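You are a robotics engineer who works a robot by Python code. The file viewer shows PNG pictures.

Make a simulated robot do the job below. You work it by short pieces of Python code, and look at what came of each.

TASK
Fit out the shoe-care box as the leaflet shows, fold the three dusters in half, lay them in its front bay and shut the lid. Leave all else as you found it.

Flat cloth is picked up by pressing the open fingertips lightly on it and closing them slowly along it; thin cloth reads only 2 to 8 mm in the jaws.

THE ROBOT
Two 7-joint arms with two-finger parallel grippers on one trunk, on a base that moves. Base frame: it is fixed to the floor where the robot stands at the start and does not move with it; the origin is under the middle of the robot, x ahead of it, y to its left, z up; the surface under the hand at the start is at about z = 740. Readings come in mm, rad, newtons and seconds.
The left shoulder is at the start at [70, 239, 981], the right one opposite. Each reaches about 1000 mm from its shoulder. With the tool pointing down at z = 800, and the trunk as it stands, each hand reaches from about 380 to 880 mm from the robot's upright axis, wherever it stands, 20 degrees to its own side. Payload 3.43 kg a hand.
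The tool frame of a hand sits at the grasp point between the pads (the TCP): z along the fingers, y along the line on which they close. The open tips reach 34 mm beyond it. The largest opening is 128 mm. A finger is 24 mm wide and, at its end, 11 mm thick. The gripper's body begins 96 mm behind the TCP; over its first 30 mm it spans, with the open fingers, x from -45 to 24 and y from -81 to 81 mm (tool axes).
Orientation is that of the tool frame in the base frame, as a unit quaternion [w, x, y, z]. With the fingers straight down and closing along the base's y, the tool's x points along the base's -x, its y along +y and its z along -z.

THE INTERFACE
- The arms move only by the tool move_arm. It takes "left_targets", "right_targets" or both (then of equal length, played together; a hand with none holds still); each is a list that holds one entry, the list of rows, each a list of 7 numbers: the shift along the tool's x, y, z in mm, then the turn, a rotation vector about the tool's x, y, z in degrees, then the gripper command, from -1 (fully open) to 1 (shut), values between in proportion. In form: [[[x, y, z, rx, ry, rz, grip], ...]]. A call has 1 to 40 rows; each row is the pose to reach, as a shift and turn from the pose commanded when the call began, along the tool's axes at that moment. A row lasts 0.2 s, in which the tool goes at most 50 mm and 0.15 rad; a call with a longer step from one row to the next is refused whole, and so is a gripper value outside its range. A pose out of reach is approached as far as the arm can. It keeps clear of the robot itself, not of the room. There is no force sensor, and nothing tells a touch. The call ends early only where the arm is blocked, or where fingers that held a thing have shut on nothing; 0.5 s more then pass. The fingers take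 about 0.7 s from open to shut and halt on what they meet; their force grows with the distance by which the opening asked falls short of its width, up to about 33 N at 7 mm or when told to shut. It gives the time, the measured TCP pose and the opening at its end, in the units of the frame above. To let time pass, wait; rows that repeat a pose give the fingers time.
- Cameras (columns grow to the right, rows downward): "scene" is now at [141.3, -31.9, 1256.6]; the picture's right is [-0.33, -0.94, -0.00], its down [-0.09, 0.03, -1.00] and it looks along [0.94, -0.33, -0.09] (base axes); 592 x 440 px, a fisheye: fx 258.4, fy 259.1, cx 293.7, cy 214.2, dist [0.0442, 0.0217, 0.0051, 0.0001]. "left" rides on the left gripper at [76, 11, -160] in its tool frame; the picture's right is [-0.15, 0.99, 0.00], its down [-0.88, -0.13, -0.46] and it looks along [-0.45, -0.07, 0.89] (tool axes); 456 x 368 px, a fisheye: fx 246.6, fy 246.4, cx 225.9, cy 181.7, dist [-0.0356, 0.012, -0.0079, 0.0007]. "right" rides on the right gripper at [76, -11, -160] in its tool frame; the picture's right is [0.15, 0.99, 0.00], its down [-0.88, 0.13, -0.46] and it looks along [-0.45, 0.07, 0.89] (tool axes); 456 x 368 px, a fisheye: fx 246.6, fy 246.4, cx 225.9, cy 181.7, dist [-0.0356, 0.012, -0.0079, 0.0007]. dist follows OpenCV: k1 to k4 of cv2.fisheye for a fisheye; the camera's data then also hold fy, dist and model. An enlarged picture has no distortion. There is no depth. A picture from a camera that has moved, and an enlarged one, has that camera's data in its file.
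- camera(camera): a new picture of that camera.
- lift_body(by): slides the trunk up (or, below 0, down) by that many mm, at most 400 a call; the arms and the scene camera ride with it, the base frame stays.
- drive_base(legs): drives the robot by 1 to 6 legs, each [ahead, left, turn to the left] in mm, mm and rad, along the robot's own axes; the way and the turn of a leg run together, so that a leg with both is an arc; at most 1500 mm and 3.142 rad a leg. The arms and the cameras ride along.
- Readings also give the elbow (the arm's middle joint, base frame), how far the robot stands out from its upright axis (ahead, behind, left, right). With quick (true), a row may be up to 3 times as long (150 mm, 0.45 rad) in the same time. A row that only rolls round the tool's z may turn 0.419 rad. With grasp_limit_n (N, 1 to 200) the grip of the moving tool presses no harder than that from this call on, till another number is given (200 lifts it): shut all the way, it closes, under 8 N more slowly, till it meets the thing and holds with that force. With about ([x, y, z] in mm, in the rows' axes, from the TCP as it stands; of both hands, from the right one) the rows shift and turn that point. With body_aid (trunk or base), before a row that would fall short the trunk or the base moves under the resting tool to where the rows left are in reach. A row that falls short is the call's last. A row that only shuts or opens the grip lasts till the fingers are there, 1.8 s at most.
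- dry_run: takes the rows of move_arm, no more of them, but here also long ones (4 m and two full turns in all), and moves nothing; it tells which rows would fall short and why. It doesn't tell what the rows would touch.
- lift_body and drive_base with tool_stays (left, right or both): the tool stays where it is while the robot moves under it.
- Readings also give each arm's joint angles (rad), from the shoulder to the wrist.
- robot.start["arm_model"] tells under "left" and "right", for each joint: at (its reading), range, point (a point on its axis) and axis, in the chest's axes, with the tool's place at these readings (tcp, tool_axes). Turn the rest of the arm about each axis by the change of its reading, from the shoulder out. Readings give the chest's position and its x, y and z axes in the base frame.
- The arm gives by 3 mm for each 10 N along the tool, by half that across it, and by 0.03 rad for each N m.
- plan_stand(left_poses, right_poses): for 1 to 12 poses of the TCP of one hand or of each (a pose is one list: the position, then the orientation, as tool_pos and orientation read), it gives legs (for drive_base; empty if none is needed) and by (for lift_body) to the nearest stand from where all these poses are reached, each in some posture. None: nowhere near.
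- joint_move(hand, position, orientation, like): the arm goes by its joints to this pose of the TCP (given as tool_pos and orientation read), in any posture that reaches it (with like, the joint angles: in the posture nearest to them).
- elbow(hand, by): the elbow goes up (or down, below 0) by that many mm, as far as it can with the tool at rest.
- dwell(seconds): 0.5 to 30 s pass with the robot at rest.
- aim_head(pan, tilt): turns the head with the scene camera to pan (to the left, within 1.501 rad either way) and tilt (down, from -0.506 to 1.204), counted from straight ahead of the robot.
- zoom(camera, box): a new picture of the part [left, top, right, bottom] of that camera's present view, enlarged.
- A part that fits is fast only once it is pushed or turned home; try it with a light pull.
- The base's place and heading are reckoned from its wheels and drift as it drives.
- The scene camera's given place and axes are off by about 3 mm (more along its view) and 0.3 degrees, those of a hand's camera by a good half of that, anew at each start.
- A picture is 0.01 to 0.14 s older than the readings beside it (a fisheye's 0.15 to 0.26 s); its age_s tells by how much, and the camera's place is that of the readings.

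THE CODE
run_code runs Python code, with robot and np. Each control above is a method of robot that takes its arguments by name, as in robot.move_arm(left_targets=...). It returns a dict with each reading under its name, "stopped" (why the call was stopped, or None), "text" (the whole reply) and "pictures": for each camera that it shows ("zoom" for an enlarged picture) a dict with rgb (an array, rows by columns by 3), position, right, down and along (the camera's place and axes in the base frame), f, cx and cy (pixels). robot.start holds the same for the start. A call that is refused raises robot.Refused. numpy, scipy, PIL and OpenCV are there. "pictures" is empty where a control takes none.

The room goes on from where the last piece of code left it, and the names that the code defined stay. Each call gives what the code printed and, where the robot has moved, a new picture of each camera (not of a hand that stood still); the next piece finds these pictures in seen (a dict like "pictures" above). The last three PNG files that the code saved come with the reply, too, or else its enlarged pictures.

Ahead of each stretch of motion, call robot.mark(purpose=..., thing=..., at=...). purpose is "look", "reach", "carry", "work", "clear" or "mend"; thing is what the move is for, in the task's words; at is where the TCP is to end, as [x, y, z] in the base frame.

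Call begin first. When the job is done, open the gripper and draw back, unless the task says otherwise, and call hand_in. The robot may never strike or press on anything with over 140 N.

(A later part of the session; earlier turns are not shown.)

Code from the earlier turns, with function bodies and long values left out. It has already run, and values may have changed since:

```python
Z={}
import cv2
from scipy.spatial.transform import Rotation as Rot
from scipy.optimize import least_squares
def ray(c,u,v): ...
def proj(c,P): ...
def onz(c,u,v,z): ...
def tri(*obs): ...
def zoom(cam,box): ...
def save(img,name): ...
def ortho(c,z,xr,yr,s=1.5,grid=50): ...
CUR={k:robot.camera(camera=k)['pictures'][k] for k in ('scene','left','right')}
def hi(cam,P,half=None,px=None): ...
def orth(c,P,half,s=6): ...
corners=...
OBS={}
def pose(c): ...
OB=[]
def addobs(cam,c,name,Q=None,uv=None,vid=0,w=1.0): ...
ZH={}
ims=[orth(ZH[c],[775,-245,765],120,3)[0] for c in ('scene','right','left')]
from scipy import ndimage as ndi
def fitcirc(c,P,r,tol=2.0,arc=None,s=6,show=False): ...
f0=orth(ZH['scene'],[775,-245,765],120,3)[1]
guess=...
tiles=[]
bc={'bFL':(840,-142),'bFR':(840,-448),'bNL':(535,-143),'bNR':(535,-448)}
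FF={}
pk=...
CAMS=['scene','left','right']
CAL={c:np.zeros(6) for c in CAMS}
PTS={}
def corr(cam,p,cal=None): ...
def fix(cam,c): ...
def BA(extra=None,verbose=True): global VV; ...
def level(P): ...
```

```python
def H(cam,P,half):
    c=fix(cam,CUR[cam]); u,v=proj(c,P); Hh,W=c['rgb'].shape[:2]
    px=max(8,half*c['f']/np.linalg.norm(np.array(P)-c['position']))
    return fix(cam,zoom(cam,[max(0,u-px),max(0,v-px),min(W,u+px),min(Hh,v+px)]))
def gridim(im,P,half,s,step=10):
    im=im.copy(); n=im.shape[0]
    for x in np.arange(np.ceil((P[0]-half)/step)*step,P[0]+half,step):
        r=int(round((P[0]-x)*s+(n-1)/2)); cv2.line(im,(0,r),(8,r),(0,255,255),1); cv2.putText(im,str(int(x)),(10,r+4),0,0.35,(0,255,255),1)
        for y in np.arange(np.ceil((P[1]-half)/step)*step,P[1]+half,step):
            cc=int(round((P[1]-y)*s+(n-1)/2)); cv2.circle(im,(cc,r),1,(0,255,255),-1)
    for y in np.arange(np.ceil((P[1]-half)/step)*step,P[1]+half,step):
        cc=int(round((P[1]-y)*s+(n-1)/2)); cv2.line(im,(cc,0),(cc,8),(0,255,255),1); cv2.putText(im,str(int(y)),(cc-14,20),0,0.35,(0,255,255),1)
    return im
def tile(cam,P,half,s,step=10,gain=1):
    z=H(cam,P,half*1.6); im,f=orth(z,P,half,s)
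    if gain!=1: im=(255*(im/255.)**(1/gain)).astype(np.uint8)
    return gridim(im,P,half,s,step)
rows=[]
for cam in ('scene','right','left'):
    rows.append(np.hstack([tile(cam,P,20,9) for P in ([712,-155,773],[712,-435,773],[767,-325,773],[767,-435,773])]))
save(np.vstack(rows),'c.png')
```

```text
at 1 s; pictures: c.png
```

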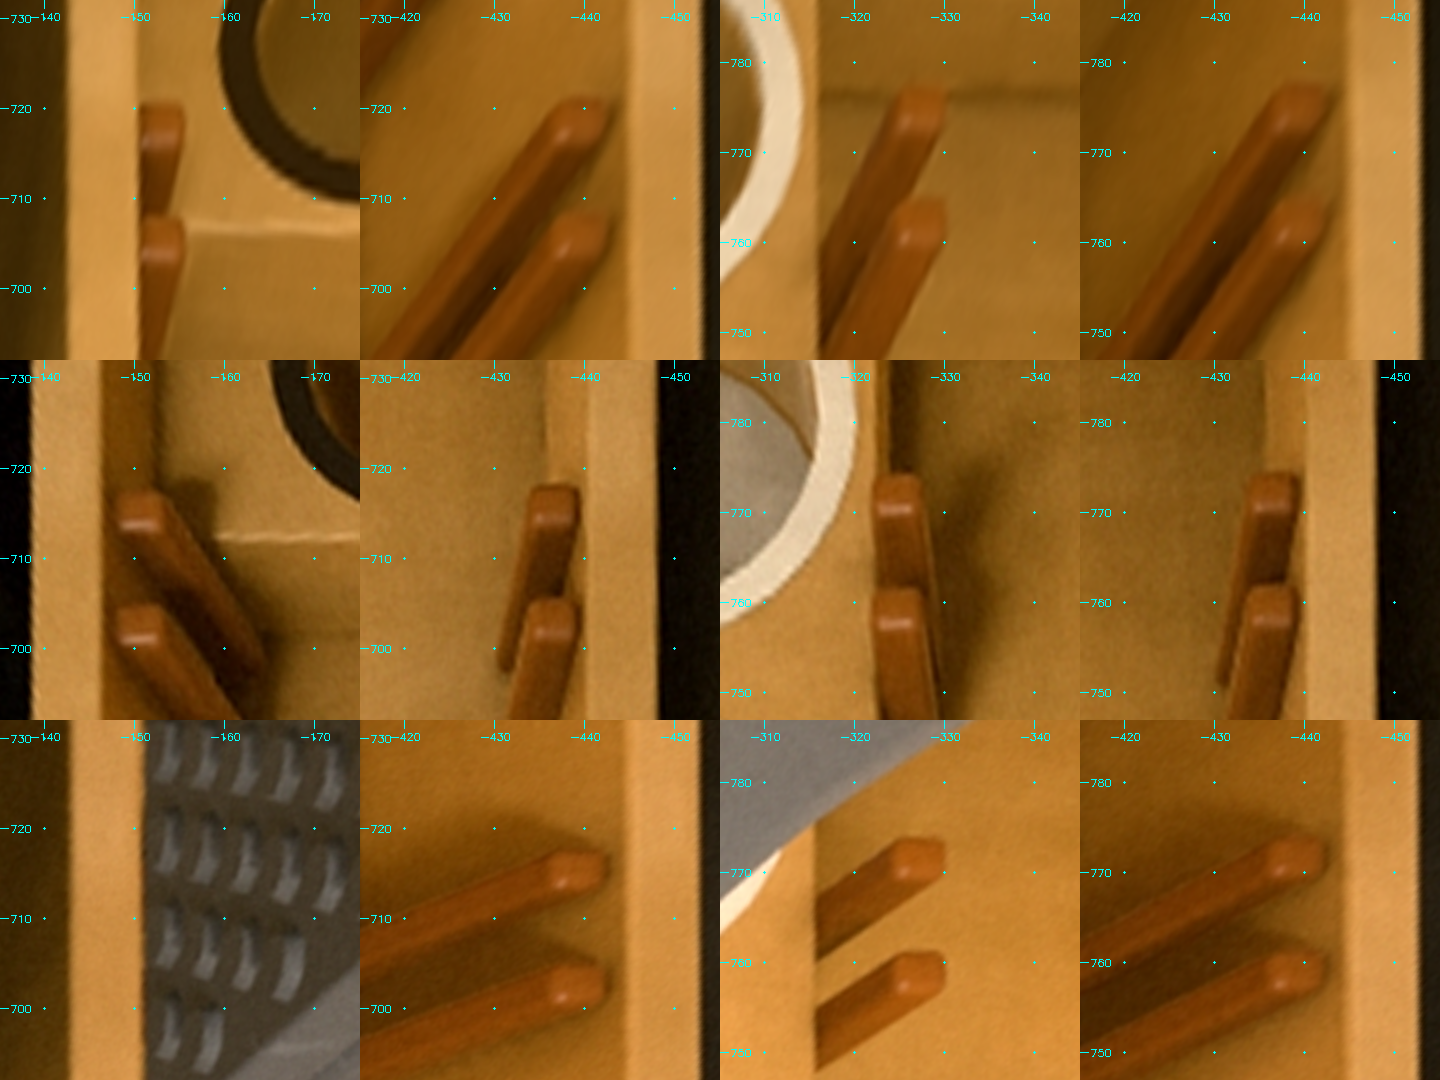

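```python
rows=[]
for cam in ('scene','left','right'):
    rows.append(np.hstack([tile(cam,P,35,5) for P in ([648,350,795],[648,105,795],[648,30,795],[648,-45,795])]))
save(np.vstack(rows),'c.png')
def orthv(c,x,yr,zr,s=3,step=10):
    ys=np.arange(yr[1],yr[0],-1/s); zs=np.arange(zr[1],zr[0],-1/s)
    Zz,Y=np.meshgrid(zs,ys,indexing='ij'); uv=proj(c,np.stack([np.full_like(Y,x),Y,Zz],-1)).astype(np.float32)
    im=cv2.remap(np.ascontiguousarray(c['rgb']),uv[...,0],uv[...,1],cv2.INTER_CUBIC)
    for z in np.arange(np.ceil(zr[0]/step)*step,zr[1],step):
        r=int(round((zr[1]-z)*s)); cv2.putText(im,str(int(z)),(2,r+4),0,0.35,(0,255,255),1)
        for y in np.arange(np.ceil(yr[0]/step)*step,yr[1],step):
            cv2.circle(im,(int(round((yr[1]-y)*s)),r),1,(0,255,255),-1)
    for y in np.arange(np.ceil(yr[0]/step/2)*step*2,yr[1],step*2):
        cv2.putText(im,str(int(y)),(int(round((yr[1]-y)*s))-10,12),0,0.35,(0,255,255),1)
    return im
a=orthv(H('scene',[645,300,770],110),645,(200,390),(730,820),6)
b=orthv(H('scene',[645,130,770],110),645,(40,230),(730,820),6)
c=orthv(H('scene',[645,0,770],110),645,(-90,100),(730,820),6)
save(np.vstack([a,b,c]),'d.png')
```

```text
at 1 s; pictures: c.png, d.png
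```

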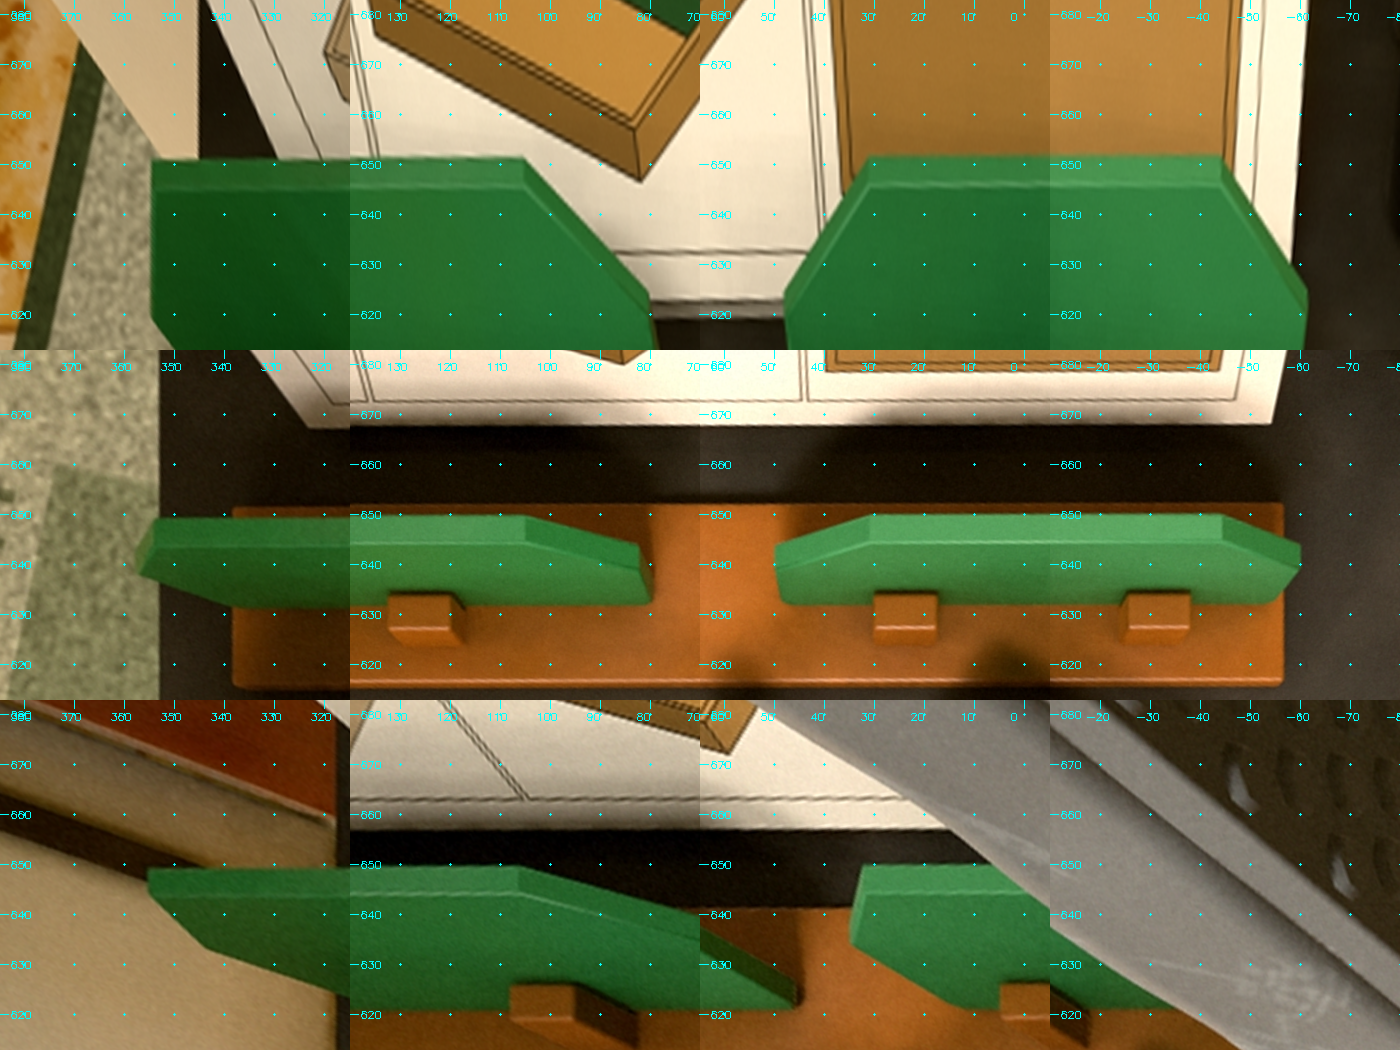

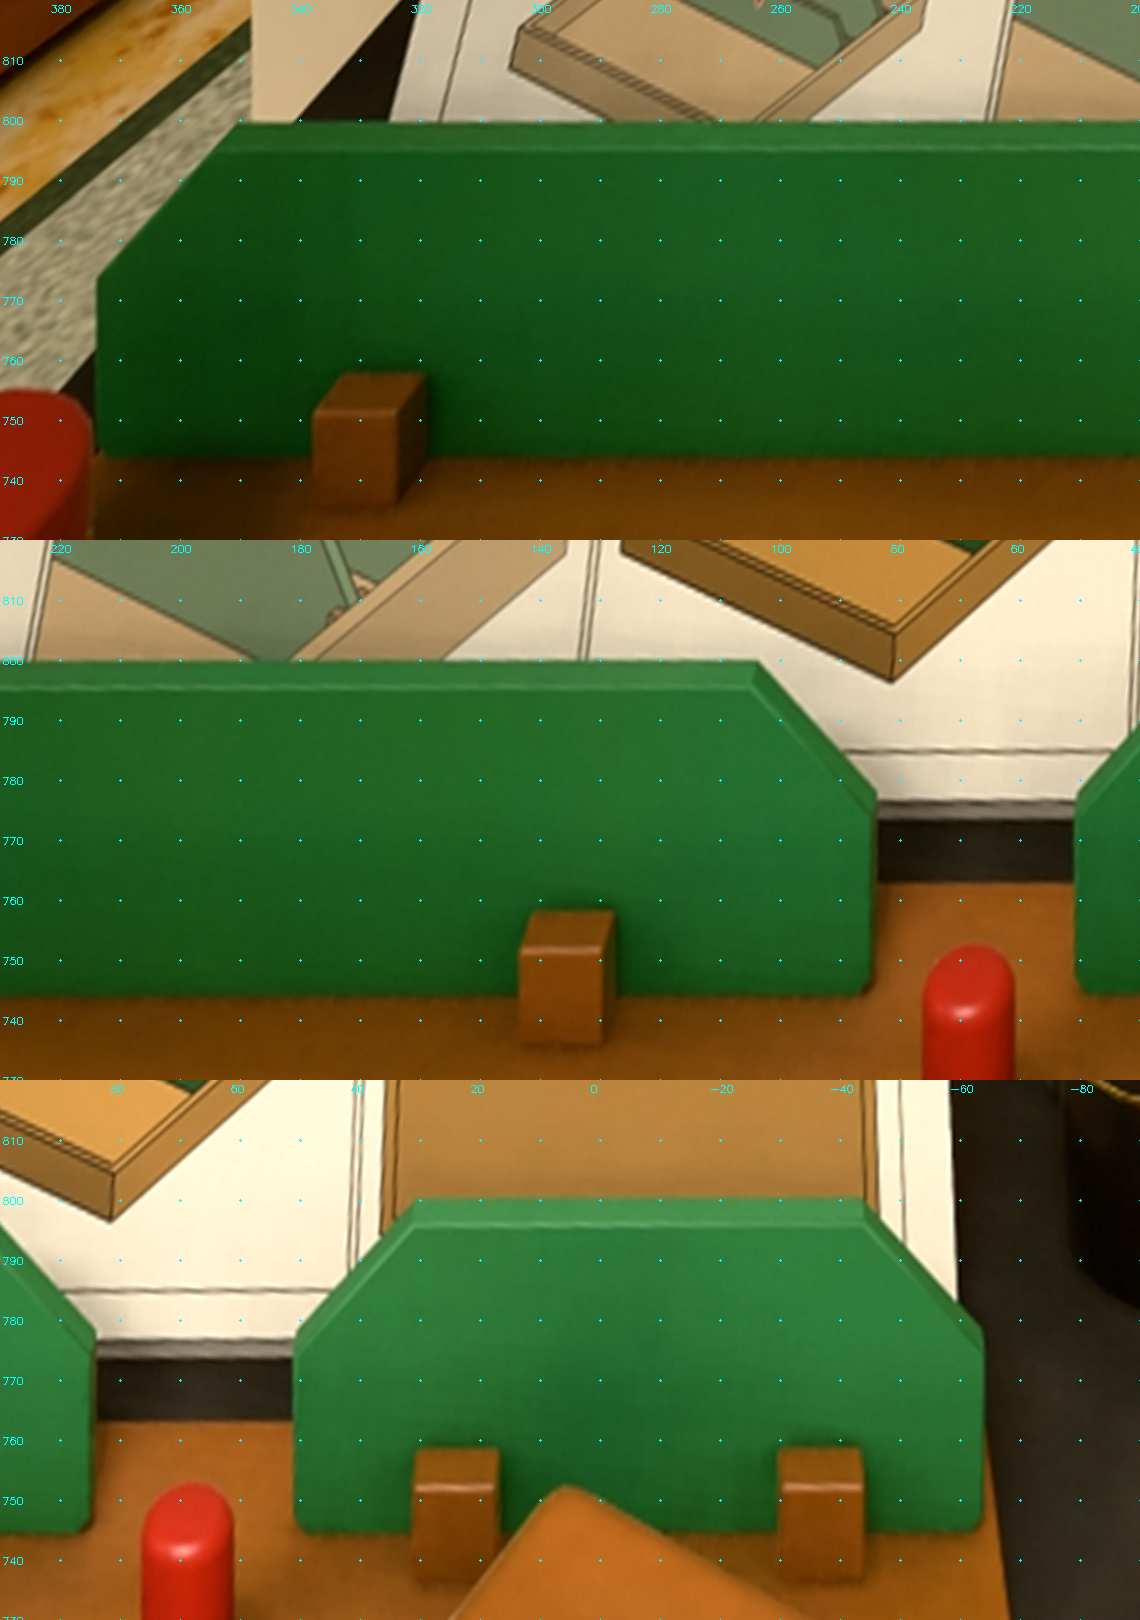

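```python
Z['lid']=fix('scene',zoom('scene',[295,45,435,185]))
Z['leaf']=fix('scene',zoom('scene',[125,70,305,230]))
Z['llid']=fix('left',zoom('left',[10,200,180,340]))
```

```text
at 1 s; pictures: 107_zoom.png, 108_zoom.png, 109_zoom.png
```

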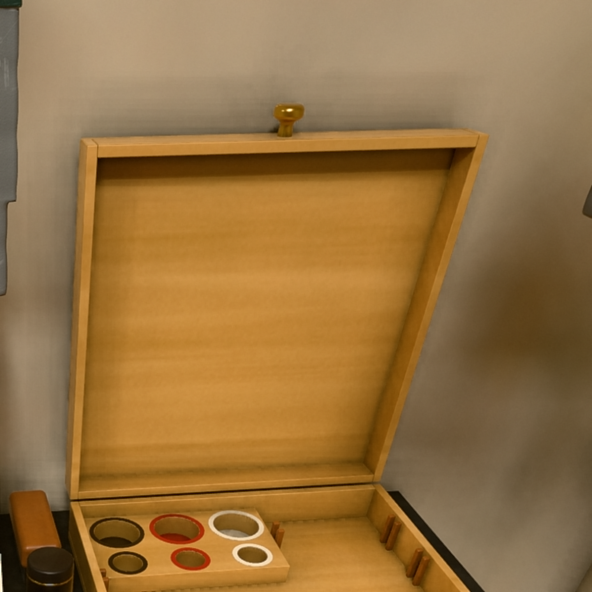

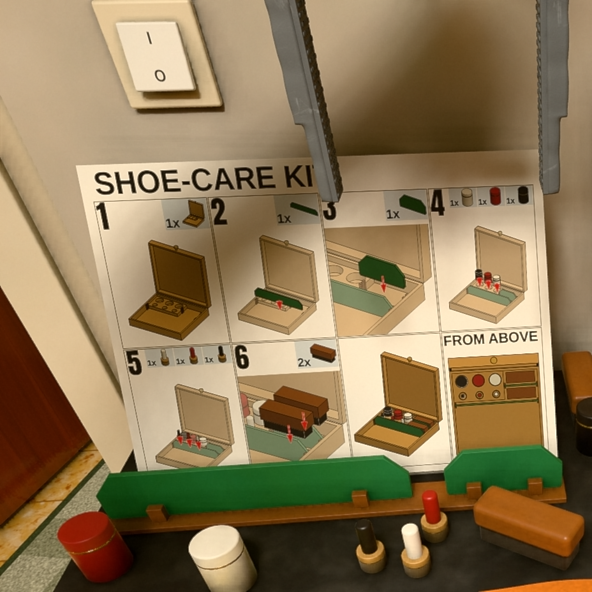

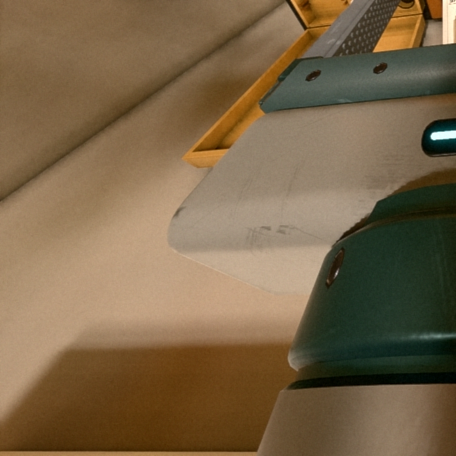

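```python
def ony(c,u,v,y):
    o,d=ray(c,u,v); return o+d*(y-o[1])/d[1]
def onx(c,u,v,x):
    o,d=ray(c,u,v); return o+d*(x-o[0])/d[0]
L=Z['lid']
print('lid TR rim',ony(L,489,134,-447), 'TR back',ony(L,467,128,-447),'BR',ony(L,381,481,-447))
print('tri',tri((L,489,134),(Z['llid'],182,158)),tri((L,467,128),(Z['llid'],196,168)))
print('lid TL',ony(L,81,139,-140.6))
print('inner TR back',ony(L,454,148,-439),'inner BR back',ony(L,365,461,-439))
print('knob',ony(L,289,108,-293.8),ony(L,286,135,-293.8))
lf=Z['leaf']
print('leaf bottom', onz(fix('left',CUR['left']),*proj(fix('left',CUR['left']),[668,-54.5,795]),741),onz(fix('left',CUR['left']),*proj(fix('left',CUR['left']),[667.5,323,795]),741))
print('leaf TL',ony(lf,77,165,358))
rows=[]
for cam in ('scene','left','right'):
    rows.append(np.hstack([tile(cam,P,35,5,gain=1.6) for P in ([580,355,789],[555,237,789],[720,-103,789])]))
save(np.vstack(rows),'c.png')
a=orthv(H('scene',[555,237,765],60),555,(190,290),(700,830),5)
b=orthv(H('scene',[720,-103,765],60),720,(-150,-50),(700,830),5)
c=orthv(H('scene',[550,75,765],60),551,(30,130),(700,830),5)
save((255*(np.hstack([a,b,c])/255.)**0.65),'d.png')
```

```text
lid TR rim [ 835.6  -447.   1066.45] TR back [ 867.5  -447.   1064.77] BR [ 822.49 -447.    781.91]
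tri (array([ 835.84, -446.84, 1065.73]), array([0.74, 0.74])) (array([ 863.68, -444.77, 1065.57]), array([0.1, 0.1]))
lid TL [ 860.36 -140.6  1065.3 ]
inner TR back [ 863.35 -439.   1052.35] inner BR back [ 847.59 -439.    790.26]
knob [ 851.97 -293.8  1083.06] [ 847.72 -293.8  1066.87]
leaf bottom [685.29 -64.63 741.  ] [684.71 358.85 741.  ]
leaf TL [ 837.77  358.   1003.78]
at 1 s; pictures: c.png, d.png
```

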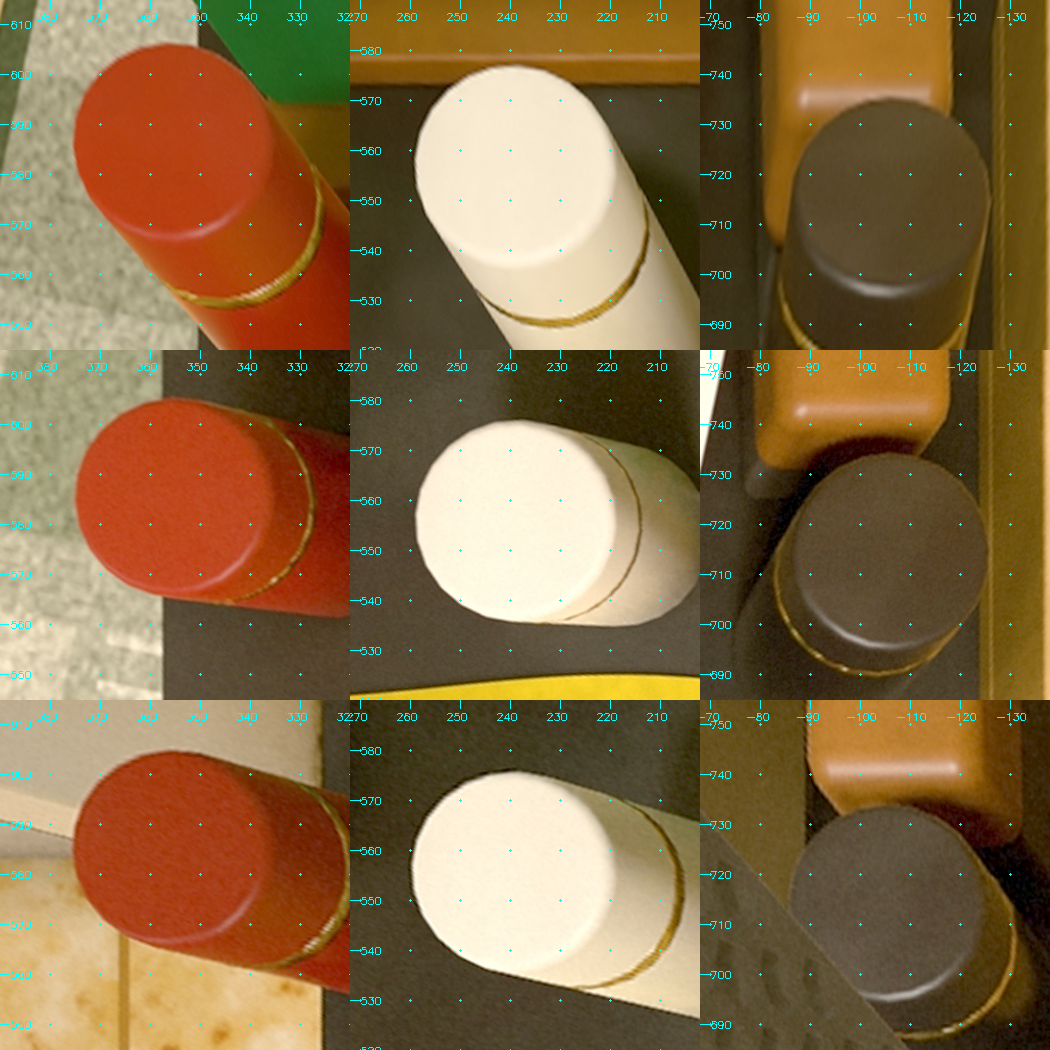

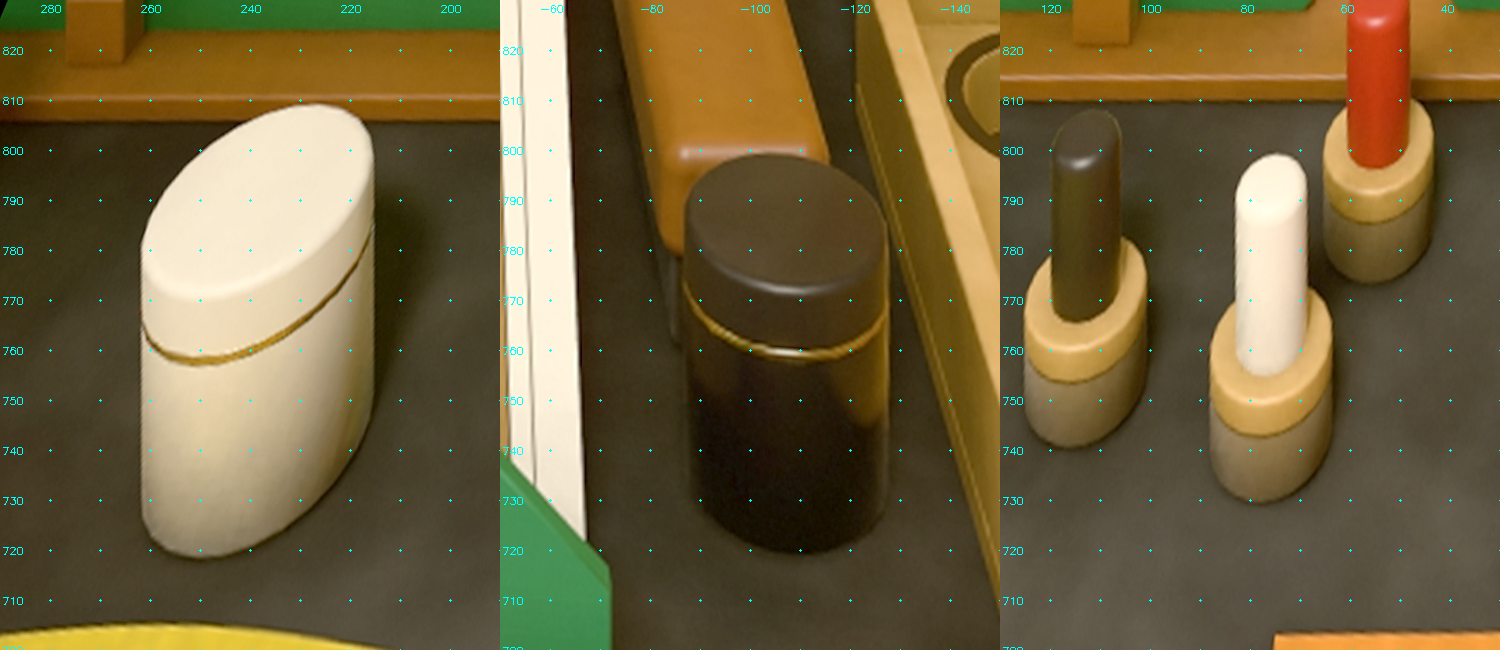

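```python
rows=[]
for cam in ('scene','left','right'):
    rows.append(np.hstack([tile(cam,P,22,8,gain=1.5) for P in ([560,118,794],[550,76,794],[593,62,794])]))
save(np.vstack(rows),'c.png')
rows=[]
for cam in ('scene','left','right'):
    rows.append(np.hstack([tile(cam,P,65,3.6,gain=1.5) for P in ([575,-30,778],[785,-98,778])]))
save(np.hstack([np.vstack(rows[:2]),np.vstack([rows[2][:,:468],rows[2][:,468:]])]),'d.png')
for n,r in (('Hw',21.3),('hw',13.3),('Hr',21.3),('hr',13.3)):
    print(n,fitcirc(H('right',PTS[n],35),PTS[n],r,1.5))
# floors of holes
for n,r in (('Hw',21.3),('Hr',21.3)):
    for zf in (745,747,749):
        P=PTS[n].copy();P[2]=zf
        print(n,zf,fitcirc(H('right',PTS[n],45),P,r,2.5,arc=(-60,60)))
```

```text
Hw (array([ 786.4 , -293.85,  765.08]), np.float64(21.251115792356586), np.float64(0.05244017656070987))
hw (array([ 737.34, -293.89,  765.09]), np.float64(13.306198636929484), np.float64(0.05099841258662874))
Hr (array([ 786.38, -236.88,  765.05]), np.float64(21.27093130366545), np.float64(0.10112139939339926))
hr (array([ 737.34, -236.98,  765.05]), np.float64(13.280860443336483), np.float64(0.09917054143627269))
Hw 745 (array([ 787.79, -293.58,  745.  ]), np.float64(20.430538269837683), np.float64(0.05763420262195851))
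Hw 747 (array([ 786.23, -293.83,  747.  ]), np.float64(20.466981351409007), np.float64(0.05743385505773624))
Hw 749 (array([ 784.84, -294.09,  749.  ]), np.float64(20.36646249232141), np.float64(0.06640382289146629))
Hr 745 (array([ 787.48, -236.38,  745.  ]), np.float64(20.58548631326735), np.float64(0.05415785792841987))
Hr 747 (array([ 786.29, -236.83,  747.  ]), np.float64(20.338604791527626), np.float64(0.09644673148176786))
Hr 749 (array([ 784.8 , -237.31,  749.  ]), np.float64(20.329531176766125), np.float64(0.060939414940998304))
at 1 s; pictures: c.png, d.png
```

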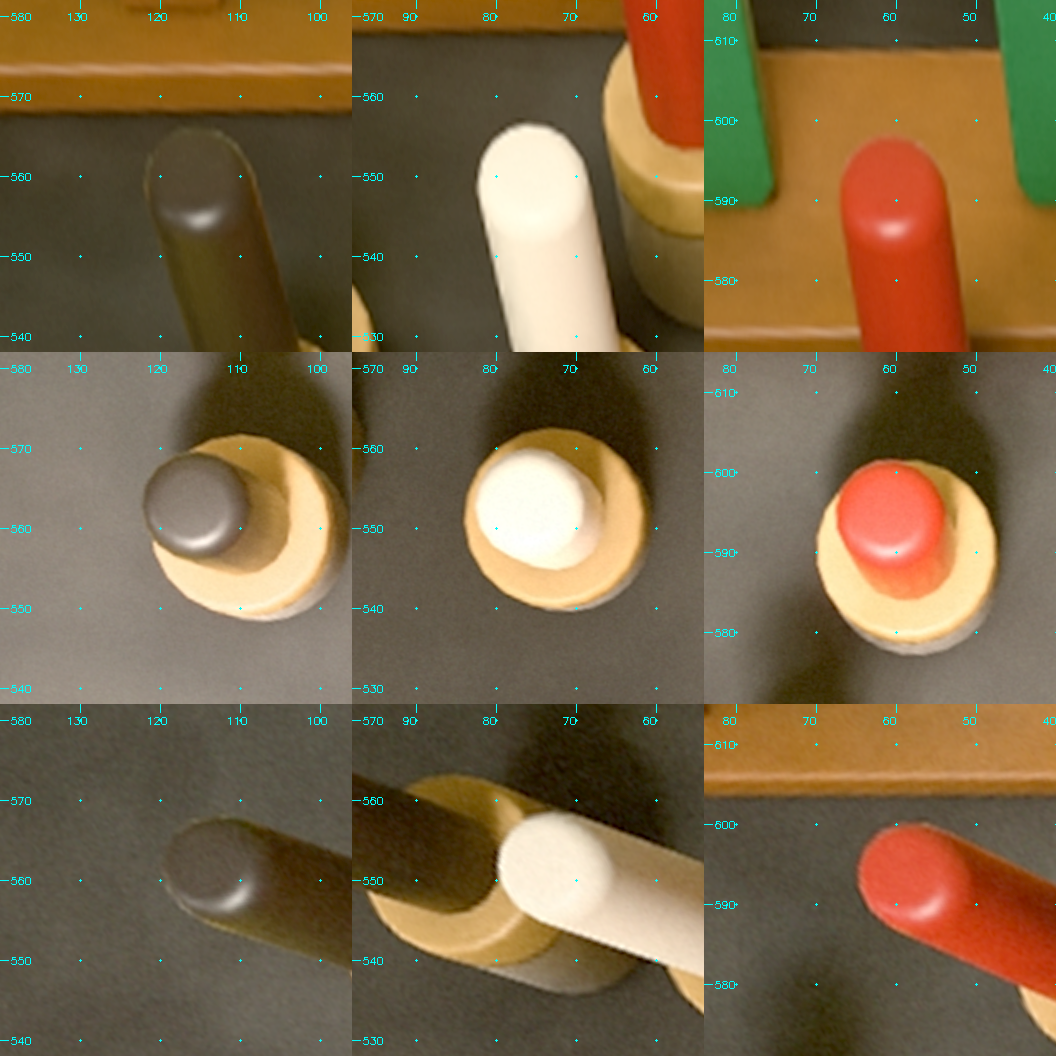

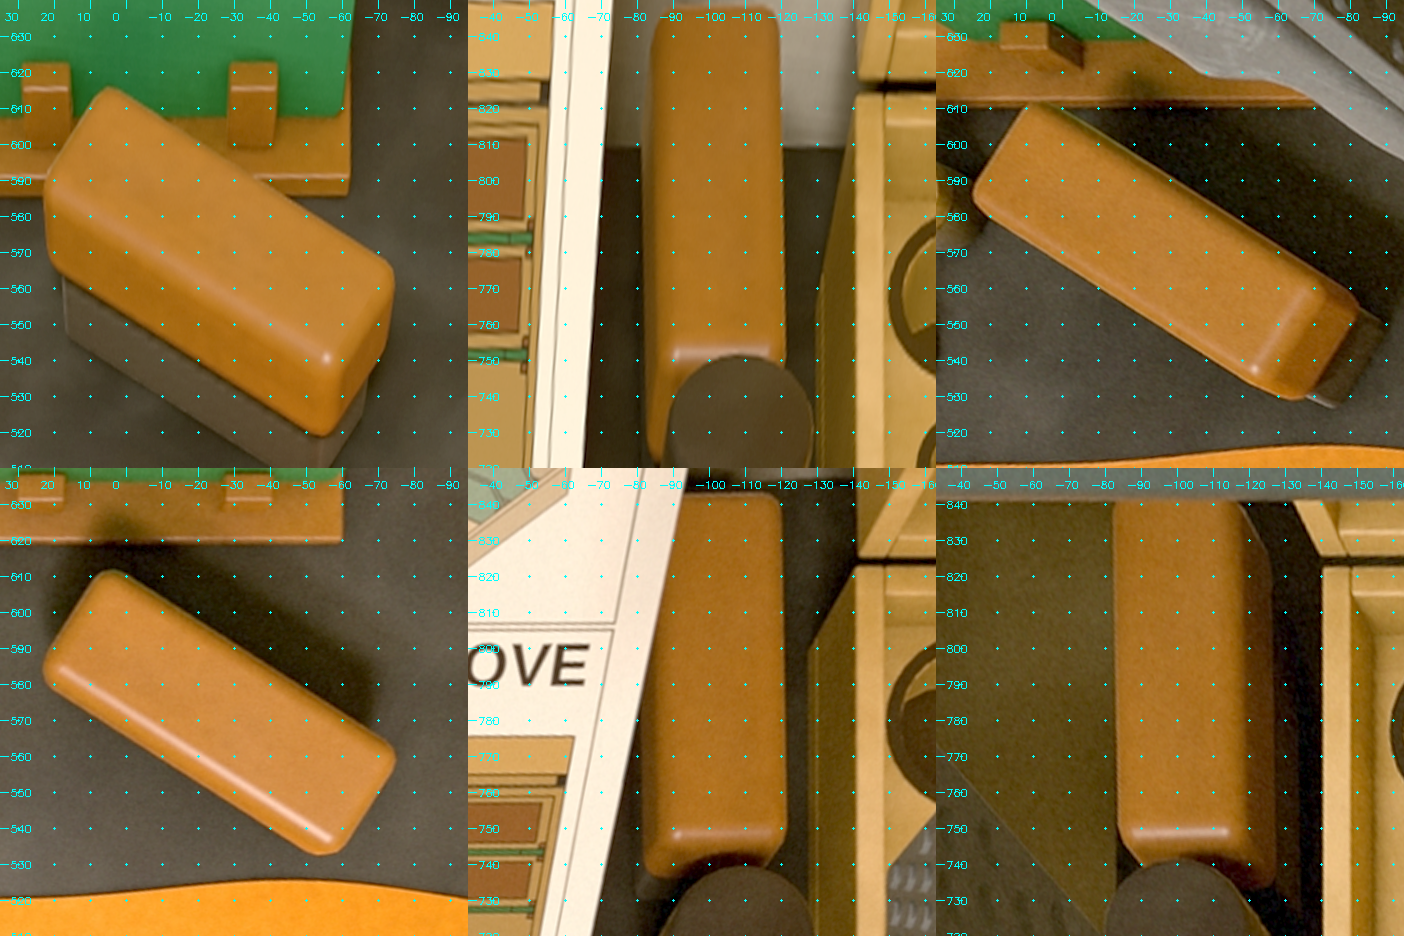

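```python
from scipy.interpolate import CubicSpline, PchipInterpolator
from scipy.spatial.transform import Slerp
R0=Rot.from_matrix(np.diag([-1.,1,-1]))
def ori(yaw=0,tilt=0,roll=0): return Rot.from_euler('z',yaw,degrees=True)*Rot.from_euler('y',-tilt,degrees=True)*Rot.from_euler('x',roll,degrees=True)*R0
def q2R(q): return Rot.from_quat([q[1],q[2],q[3],q[0]])
def R2q(R): q=R.as_quat(); return [q[3],q[0],q[1],q[2]]
def g_of(w): return float(np.clip(1-2*w/128.,-1,1))
CMD={h:dict(p=np.array(robot.start[h+'_tool_pos'],float),R=q2R(robot.start[h+'_orientation']),w=128.) for h in ('left','right')}
LAST=[robot.start]
def seg(start,wps,v=40,wmax=0.13,n=None,blend=25):
    """one flowing stretch through waypoints (p,R,w); eased at both ends, corners rounded"""
    pts=[start]; 
    for p,R,w in wps:
        q=pts[-1]; pts.append((q[0] if p is None else np.array(p,float),q[1] if R is None else R,q[2] if w is None else w))
    Ls=[max(np.linalg.norm(b[0]-a[0]),(a[1].inv()*b[1]).magnitude()*v/wmax,1e-3) for a,b in zip(pts,pts[1:])]
    s=np.r_[0,np.cumsum(Ls)]; T=s[-1]
    ss=np.linspace(0,T,800); ds=ss[1]
    Rm=pts[0][1]; 
    # unwrap rotation as rotvec about the mid orientation
    sl=Slerp(s,Rot.concatenate([q[1] for q in pts])); Rm=sl(T/2)
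    X=np.c_[np.stack([np.interp(ss,s,[q[0][k] for q in pts]) for k in range(3)],1),(Rm.inv()*sl(ss)).as_rotvec(),np.interp(ss,s,[q[2] for q in pts])]
    if len(pts)>2 and blend>0:
        m=int(min(blend/ds,399)); 
        Xp=np.r_[2*X[0]-X[m:0:-1],X,2*X[-1]-X[-2:-m-2:-1]]
        X=ndi.uniform_filter1d(Xp,2*m+1,axis=0)[m:len(Xp)-m]
    if n is None: n=max(1,int(np.ceil(T/v+ (1.6 if T>v else 0.5))))
    a=min(1.6,n/2.); t=np.arange(1,n+1); vv=T/(n-a)
    u=np.where(t<a,vv*t**2/(2*a),np.where(t>n-a,T-vv*(n-t)**2/(2*a),vv*(t-a/2)))
    Y=np.stack([np.interp(u,ss,X[:,k]) for k in range(7)],1)
    return [(y[:3],Rm*Rot.from_rotvec(y[3:6]),y[6]) for y in Y]
class Path:
    def __init__(s,h): s.h=h; c=CMD[h]; s.cur=(c['p'].copy(),c['R'],c['w']); s.rows=[]
    def go(s,*wps,**k):
        s.rows+=seg(s.cur,[tuple(w)+(None,)*(3-len(w)) for w in wps],**k); s.cur=s.rows[-1]; return s
    def grip(s,w,n=1):
        w0=s.cur[2]
        for i in range(n): s.rows.append((s.cur[0],s.cur[1],w0+(w-w0)*(i+1)/n))
        s.cur=s.rows[-1]; return s
    def hold(s,n=1): s.rows+=[s.cur]*n; return s
def torows(h,rows):
    c=CMD[h]; Ri=c['R'].inv()
    return [[*map(float,Ri.apply(p-c['p'])),*map(float,np.degrees((Ri*R).as_rotvec())),g_of(w)] for p,R,w in rows]
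def meas(h,r=None):
    r=r or LAST[0]; return np.array(r[h+'_tool_pos'],float),q2R(r[h+'_orientation'])
def report(r,hs):
    for h in hs:
        if h+'_tool_pos' not in r: continue
        p,R=meas(h,r); c=CMD[h]
        print(h,'at',p,'err',p-c['p'],'rot err deg',np.degrees((R*c['R'].inv()).as_rotvec()),'w',r[h+'_width'],'q',r[h+'_joint angles'],'elbow',r[h+'_elbow'])
    print('t',r['time_s'],'stopped',r['stopped'],'chest',r.get('chest position'),'base',r.get('robot x, y, heading'))
def run(*paths,dry=False,**kw):
    n=max(len(p.rows) for p in paths)
    for p in paths: p.rows+=[p.cur]*(n-len(p.rows))
    if dry:
        st=max(1,int(np.ceil(n/39)))
        r=robot.dry_run(**{p.h+'_targets':[torows(p.h,p.rows[st-1::st]+([p.rows[-1]] if n%st else []))] for p in paths}); print(n,'rows:',r['text']); return r
    for i in range(0,n,40):
        r=robot.move_arm(**{p.h+'_targets':[torows(p.h,p.rows[i:i+40])] for p in paths},**kw)
        for p in paths:
            e=p.rows[min(n,i+40)-1]; CMD[p.h]=dict(p=e[0].copy(),R=e[1],w=e[2])
        LAST[0]={**LAST[0],**r}
        if r['stopped']: print('STOPPED',r['text']); break
    report(r,[p.h for p in paths]); return r
RD=ori(-90)
pl=Path('left').go(([450,480,1040],ori(-72,30),128))
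pr=Path('right').go(([600,-20,1010],ori(-45),70),([646.2,228.5,900],RD,26),([646.2,228.5,855],RD,26))
run(pl,dry=True); run(pr,dry=True)
pr=Path('right').go(([646.2,228.5,855],RD,26)).go(([646.2,228.5,804],)).go(([646.2,228.5,900],)).go(([707,-294,900],)).go(([707,-294,804],)).go(([763,-380,900],))
run(pr,dry=True);
```

```text
14 rows: every row is in reach
20 rows: right hand would fall short: row 9, 10, 11, 12, 13, 14, 15, 16, 17, 18, 19, 20 (row 9: the arm would meet the other arm; short by 7.0 mm and 0.017 rad; the last pose is in reach with the trunk moved by 100.0 mm; with body_aid the robot looks for a place from which the rows are in reach)
51 rows: right hand would fall short: row 5, 6, 7, 8, 9, 10, 11, 12, 13, 14, 15, 16, 17, 18, 19, 20, 21, 22, 23, 24 (row 5: the arm would meet the other arm; short by 41.0 mm and 0.105 rad; another posture of the arm reaches the last pose; with body_aid the robot looks for a place from which the rows are in reach)
at 1 s; pictures: scene
```

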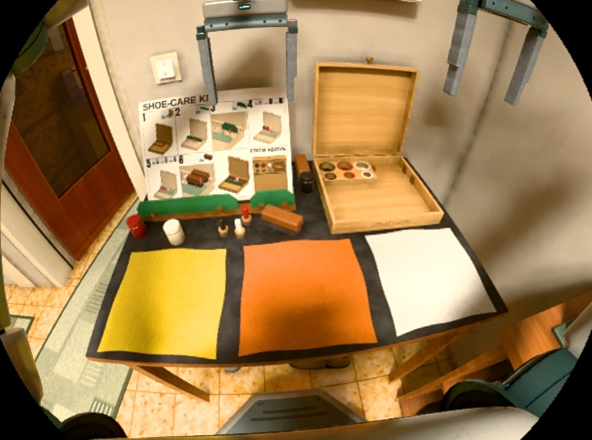

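```python
pl=Path('left').go(([450,480,1040],ori(-72,30),128))
pr=Path('right').go(([600,-20,1010],ori(-45),70),([646.2,228.5,900],RD,26),([646.2,228.5,855],RD,26))
run(pl,pr,dry=True)
pr.go(([646.2,228.5,804],)).go(([646.2,228.5,900],)).go(([707,-294,900],)).go(([707,-294,804],)).go(([763,-380,900],))
run(pl,pr,dry=True);
```

```text
20 rows: every row is in reach
52 rows: right hand would fall short: row 13 (row 13: joint 2 at its end (1 is at the shoulder); short by 18.0 mm and 0.0 rad; another posture of the arm reaches the last pose; with body_aid the robot looks for a place from which the rows are in reach)
at 1 s; pictures: scene
```

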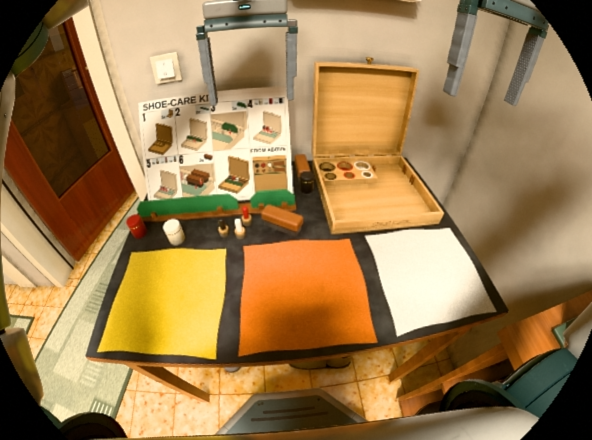

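```python
AM=robot.start['arm_model']
def fk(h,q):
    m=AM[h]; R=np.eye(3); t=np.zeros(3); pts=[];axs=[]
    for i in range(7):
        a=R@np.array(m['axis'][i]); p=R@np.array(m['point'][i])+t
        pts.append(p);axs.append(a)
        Ri=Rot.from_rotvec(a/np.linalg.norm(a)*(q[i]-m['at'][i])).as_matrix()
        R=Ri@R; t=Ri@(t-p)+p
    return R@np.array(m['tcp'])+t,R@np.array(m['tool_axes']).T,np.array(pts),np.array(axs)
def ik(h,p,R,q0,base=(0,0,0),cz=981.,marg=0.05):
    B=Rot.from_euler('z',base[2]); pc=B.inv().apply(np.array(p)-[base[0]+3.5,base[1]-1.3,cz]); Rc=(B.inv()*R).as_matrix()
    lo,hi_=np.array(AM[h]['range']).T; lo=lo+marg;hi_=hi_-marg
    def f(q):
        P,M,_,_=fk(h,q); return np.r_[P-pc,300*Rot.from_matrix(M@Rc.T).as_rotvec(),0.3*(q-q0)]
    s=least_squares(f,np.clip(q0,lo+1e-3,hi_-1e-3),bounds=(lo,hi_),max_nfev=60)
    return s.x,np.linalg.norm(s.fun[:6])
keyp={'longP':([646,228,804],RD),'longI':([707,-294,804],RD),'shortI':([763,-380,804],RD),'shortH':([763,-380,880],RD),
'redP':([585,354,808],ori(0,15)),'redP2':([585,354,808],ori(30,15)),'whiteP':([556,238,808],ori(0,15)),'tinI':([778,-294,815],ori(0,15)),'brR':([790,-378,805],ori(0,0)),'brRH':([790,-378,870],ori(0,0))}
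q0=np.array(robot.start['right_joint angles'])
for b in ((0,0,0),(0,60,0),(0,120,0),(0,180,0),(30,120,0),(0,0,.15),(0,0,.3),(0,60,.15),(0,100,.15)):
    print(b,{k:(round(e),round(q[1],2),round(q[3],2)) for k,(p,R) in keyp.items() for q,e in [ik('right',p,R,q0,b)]})
Z['floor']=fix('scene',zoom('scene',[90,300,480,440]))
print(robot.plan_stand(right_poses=[list(map(float,p))+R2q(R) for p,R in keyp.values()])['text'])
```

```text
(0, 0, 0) {'longP': (5, np.float64(-0.35), np.float64(0.74)), 'longI': (0, np.float64(0.46), np.float64(1.34)), 'shortI': (0, np.float64(0.48), np.float64(0.96)), 'shortH': (0, np.float64(0.46), np.float64(0.89)), 'redP': (65, np.float64(-0.35), np.float64(1.16)), 'redP2': (43, np.float64(-0.35), np.float64(1.12)), 'whiteP': (0, np.float64(-0.32), np.float64(1.35)), 'tinI': (0, np.float64(0.53), np.float64(1.29)), 'brR': (0, np.float64(0.48), np.float64(0.76)), 'brRH': (0, np.float64(0.48), np.float64(0.68))}
(0, 60, 0) {'longP': (0, np.float64(-0.34), np.float64(0.97)), 'longI': (0, np.float64(0.56), np.float64(1.31)), 'shortI': (0, np.float64(0.54), np.float64(0.86)), 'shortH': (0, np.float64(0.51), np.float64(0.77)), 'redP': (18, np.float64(-0.35), np.float64(1.13)), 'redP2': (0, np.float64(-0.35), np.float64(1.12)), 'whiteP': (0, np.float64(-0.19), np.float64(1.54)), 'tinI': (0, np.float64(0.61), np.float64(1.25)), 'brR': (14, np.float64(0.6), np.float64(0.77)), 'brRH': (19, np.float64(0.59), np.float64(0.75))}
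(0, 120, 0) {'longP': (0, np.float64(-0.26), np.float64(1.17)), 'longI': (0, np.float64(0.63), np.float64(1.24)), 'shortI': (0, np.float64(0.56), np.float64(0.69)), 'shortH': (0, np.float64(0.53), np.float64(0.58)), 'redP': (0, np.float64(-0.29), np.float64(1.26)), 'redP2': (0, np.float64(-0.26), np.float64(1.34)), 'whiteP': (0, np.float64(-0.07), np.float64(1.7)), 'tinI': (0, np.float64(0.68), np.float64(1.19)), 'brR': (36, np.float64(0.69), np.float64(0.82)), 'brRH': (42, np.float64(0.68), np.float64(0.81))}
(0, 180, 0) {'longP': (0, np.float64(-0.13), np.float64(1.32)), 'longI': (0, np.float64(0.69), np.float64(1.14)), 'shortI': (0, np.float64(0.53), np.float64(0.32)), 'shortH': (6, np.float64(0.49), np.float64(0.17)), 'redP': (0, np.float64(-0.18), np.float64(1.46)), 'redP2': (0, np.float64(-0.13), np.float64(1.52)), 'whiteP': (0, np.float64(0.04), np.float64(1.84)), 'tinI': (0, np.float64(0.73), np.float64(1.08)), 'brR': (62, np.float64(0.77), np.float64(0.86)), 'brRH': (67, np.float64(0.76), np.float64(0.85))}
(30, 120, 0) {'longP': (0, np.float64(-0.26), np.float64(1.31)), 'longI': (0, np.float64(0.72), np.float64(1.38)), 'shortI': (0, np.float64(0.65), np.float64(0.93)), 'shortH': (0, np.float64(0.62), np.float64(0.85)), 'redP': (0, np.float64(-0.31), np.float64(1.36)), 'redP2': (0, np.float64(-0.25), np.float64(1.44)), 'whiteP': (0, np.float64(-0.08), np.float64(1.79)), 'tinI': (0, np.float64(0.74), np.float64(1.33)), 'brR': (20, np.float64(0.74), np.float64(0.9)), 'brRH': (25, np.float64(0.73), np.float64(0.88))}
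(0, 0, 0.15) {'longP': (0, np.float64(-0.31), np.float64(0.96)), 'longI': (0, np.float64(0.74), np.float64(1.49)), 'shortI': (0, np.float64(0.72), np.float64(1.16)), 'shortH': (0, np.float64(0.7), np.float64(1.09)), 'redP': (11, np.float64(-0.35), np.float64(0.99)), 'redP2': (0, np.float64(-0.33), np.float64(1.03)), 'whiteP': (0, np.float64(-0.16), np.float64(1.49)), 'tinI': (0, np.float64(0.75), np.float64(1.45)), 'brR': (0, np.float64(0.71), np.float64(1.0)), 'brRH': (0, np.float64(0.68), np.float64(0.94))}
(0, 0, 0.3) {'longP': (0, np.float64(-0.13), np.float64(1.18)), 'longI': (0, np.float64(1.0), np.float64(1.62)), 'shortI': (0, np.float64(1.0), np.float64(1.3)), 'shortH': (0, np.float64(0.97), np.float64(1.24)), 'redP': (0, np.float64(-0.23), np.float64(1.12)), 'redP2': (0, np.float64(-0.2), np.float64(1.23)), 'whiteP': (0, np.float64(-0.07), np.float64(1.63)), 'tinI': (0, np.float64(0.99), np.float64(1.58)), 'brR': (0, np.float64(0.94), np.float64(1.16)), 'brRH': (0, np.float64(0.92), np.float64(1.11))}
(0, 60, 0.15) {'longP': (0, np.float64(-0.2), np.float64(1.19)), 'longI': (0, np.float64(0.82), np.float64(1.45)), 'shortI': (0, np.float64(0.78), np.float64(1.06)), 'shortH': (0, np.float64(0.75), np.float64(1.0)), 'redP': (0, np.float64(-0.26), np.float64(1.2)), 'redP2': (0, np.float64(-0.23), np.float64(1.29)), 'whiteP': (0, np.float64(-0.04), np.float64(1.67)), 'tinI': (0, np.float64(0.84), np.float64(1.41)), 'brR': (0, np.float64(0.82), np.float64(0.89)), 'brRH': (2, np.float64(0.81), np.float64(0.85))}
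(0, 100, 0.15) {'longP': (0, np.float64(-0.12), np.float64(1.31)), 'longI': (0, np.float64(0.87), np.float64(1.41)), 'shortI': (0, np.float64(0.81), np.float64(0.98)), 'shortH': (0, np.float64(0.78), np.float64(0.9)), 'redP': (0, np.float64(-0.22), np.float64(1.35)), 'redP2': (0, np.float64(-0.15), np.float64(1.43)), 'whiteP': (0, np.float64(0.03), np.float64(1.78)), 'tinI': (0, np.float64(0.89), np.float64(1.36)), 'brR': (14, np.float64(0.89), np.float64(0.91)), 'brRH': (19, np.float64(0.87), np.float64(0.88))}
legs: [[75.0, 75.0, 0.0], [0.0, 0.0, 0.524]]
by: 0.0
at 1 s; pictures: scene, 154_zoom.png
```

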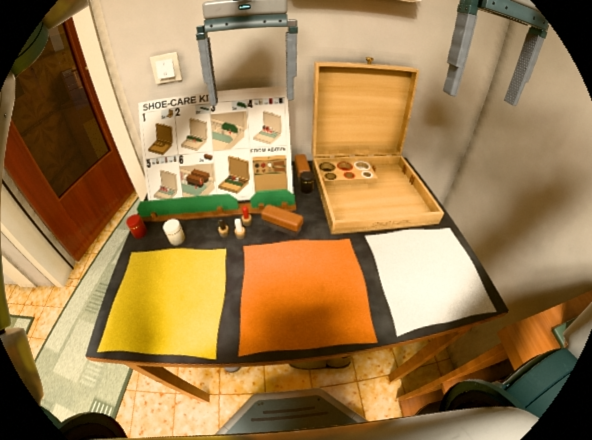

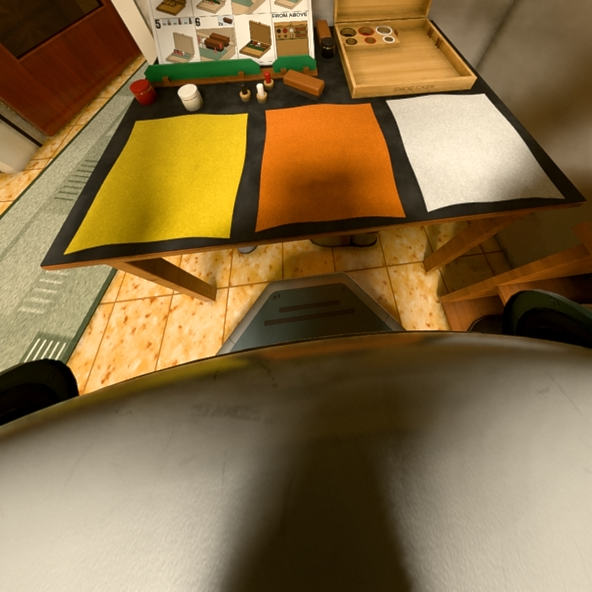

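```python
F=Z['floor']
for n,uv in dict(legL=(214,299),legR=(426,271),chair=(441,299),chair2=(452,330),shoe=(340,248),shoe2=(247,254)).items(): p=onz(F,*uv,0); print(n,p,np.hypot(*p[:2]))
for z in (150,250): print('base',[onz(F,*uv,z) for uv in ((271,281),(345,273),(400,328),(218,353))])
Z['fl2']=fix('scene',zoom('scene',[370,290,592,440]))
```

```text
legL [280.51 344.05   0.  ] 443.91398546792607
legR [ 280.   -450.37    0.  ] 530.3126293687052
chair [ 196.41 -469.89    0.  ] 509.28542336195176
chair2 [ 116.96 -470.09    0.  ] 484.42528780651486
shoe [ 388.03 -135.41    0.  ] 410.97586593204375
shoe2 [406.24 238.07   0.  ] 470.85995531328024
base [array([288.54, 121.82, 150.  ]), array([ 284.26, -123.88,  150.  ]), array([ 138.73, -261.38,  150.  ]), array([142.81, 267.08, 150.  ])]
base [array([273.69, 109.31, 250.  ]), array([ 269.83, -113.  ,  250.  ]), array([ 138.15, -237.4 ,  250.  ]), array([141.84, 240.74, 250.  ])]
at 1 s; pictures: 157_zoom.png
```

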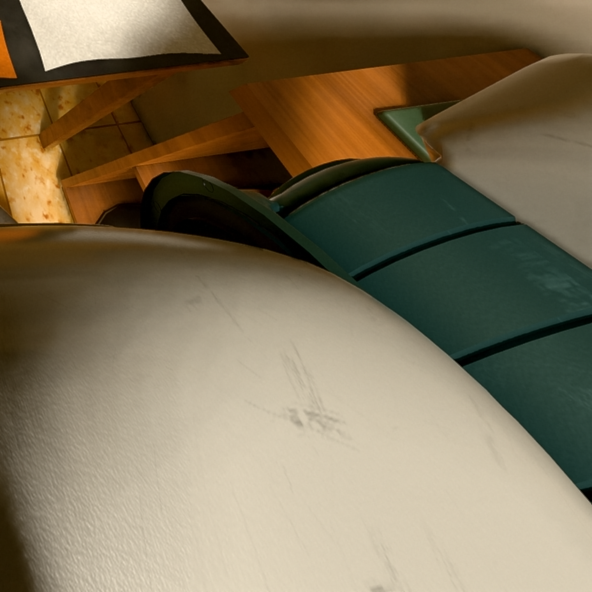

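```python
robot.mark(purpose='reach',thing='long divider',at=[646,228,855])
r=robot.drive_base(legs=[[0,0,0.3]]); LAST[0]={**LAST[0],**r}
r=robot.aim_head(pan=-0.45,tilt=0.72); LAST[0]={**LAST[0],**r}
print(r['text'])
```

```text
time_s: 4.4
left_tool_pos: [569.7, 196.3, 1079.6]
left_orientation: [-0.002, -0.15, 0.989, 0.001]
left_width: 128.1
left_joint angles: [2.286, 0.178, -1.847, 1.234, 2.271, -1.698, 1.0]
left_elbow: [296.0, 390.0, 1255.0]
right_tool_pos: [553.9, -196.4, 1139.4]
right_orientation: [-0.001, -0.15, 0.989, 0.0]
right_width: 128.1
right_joint angles: [2.768, 0.81, -2.22, 1.649, -0.812, 1.838, -2.464]
right_elbow: [352.0, -448.0, 1267.0]
trunk travel left (down, up): [-462.0, 478.0]
robot x, y, heading: [-0.8, -5.8, 0.303]
stands out: [660.0, 300.0, 360.0, 620.0]
chest position: [3.8, -0.3, 981.1]
chest axes: [[0.9549, 0.297, -0.0036], [-0.297, 0.9549, 0.0013], [0.0038, -0.0002, 1.0]]
head pan, tilt: [-0.45, 0.721]
at 4 s; pictures: scene, right, left
```

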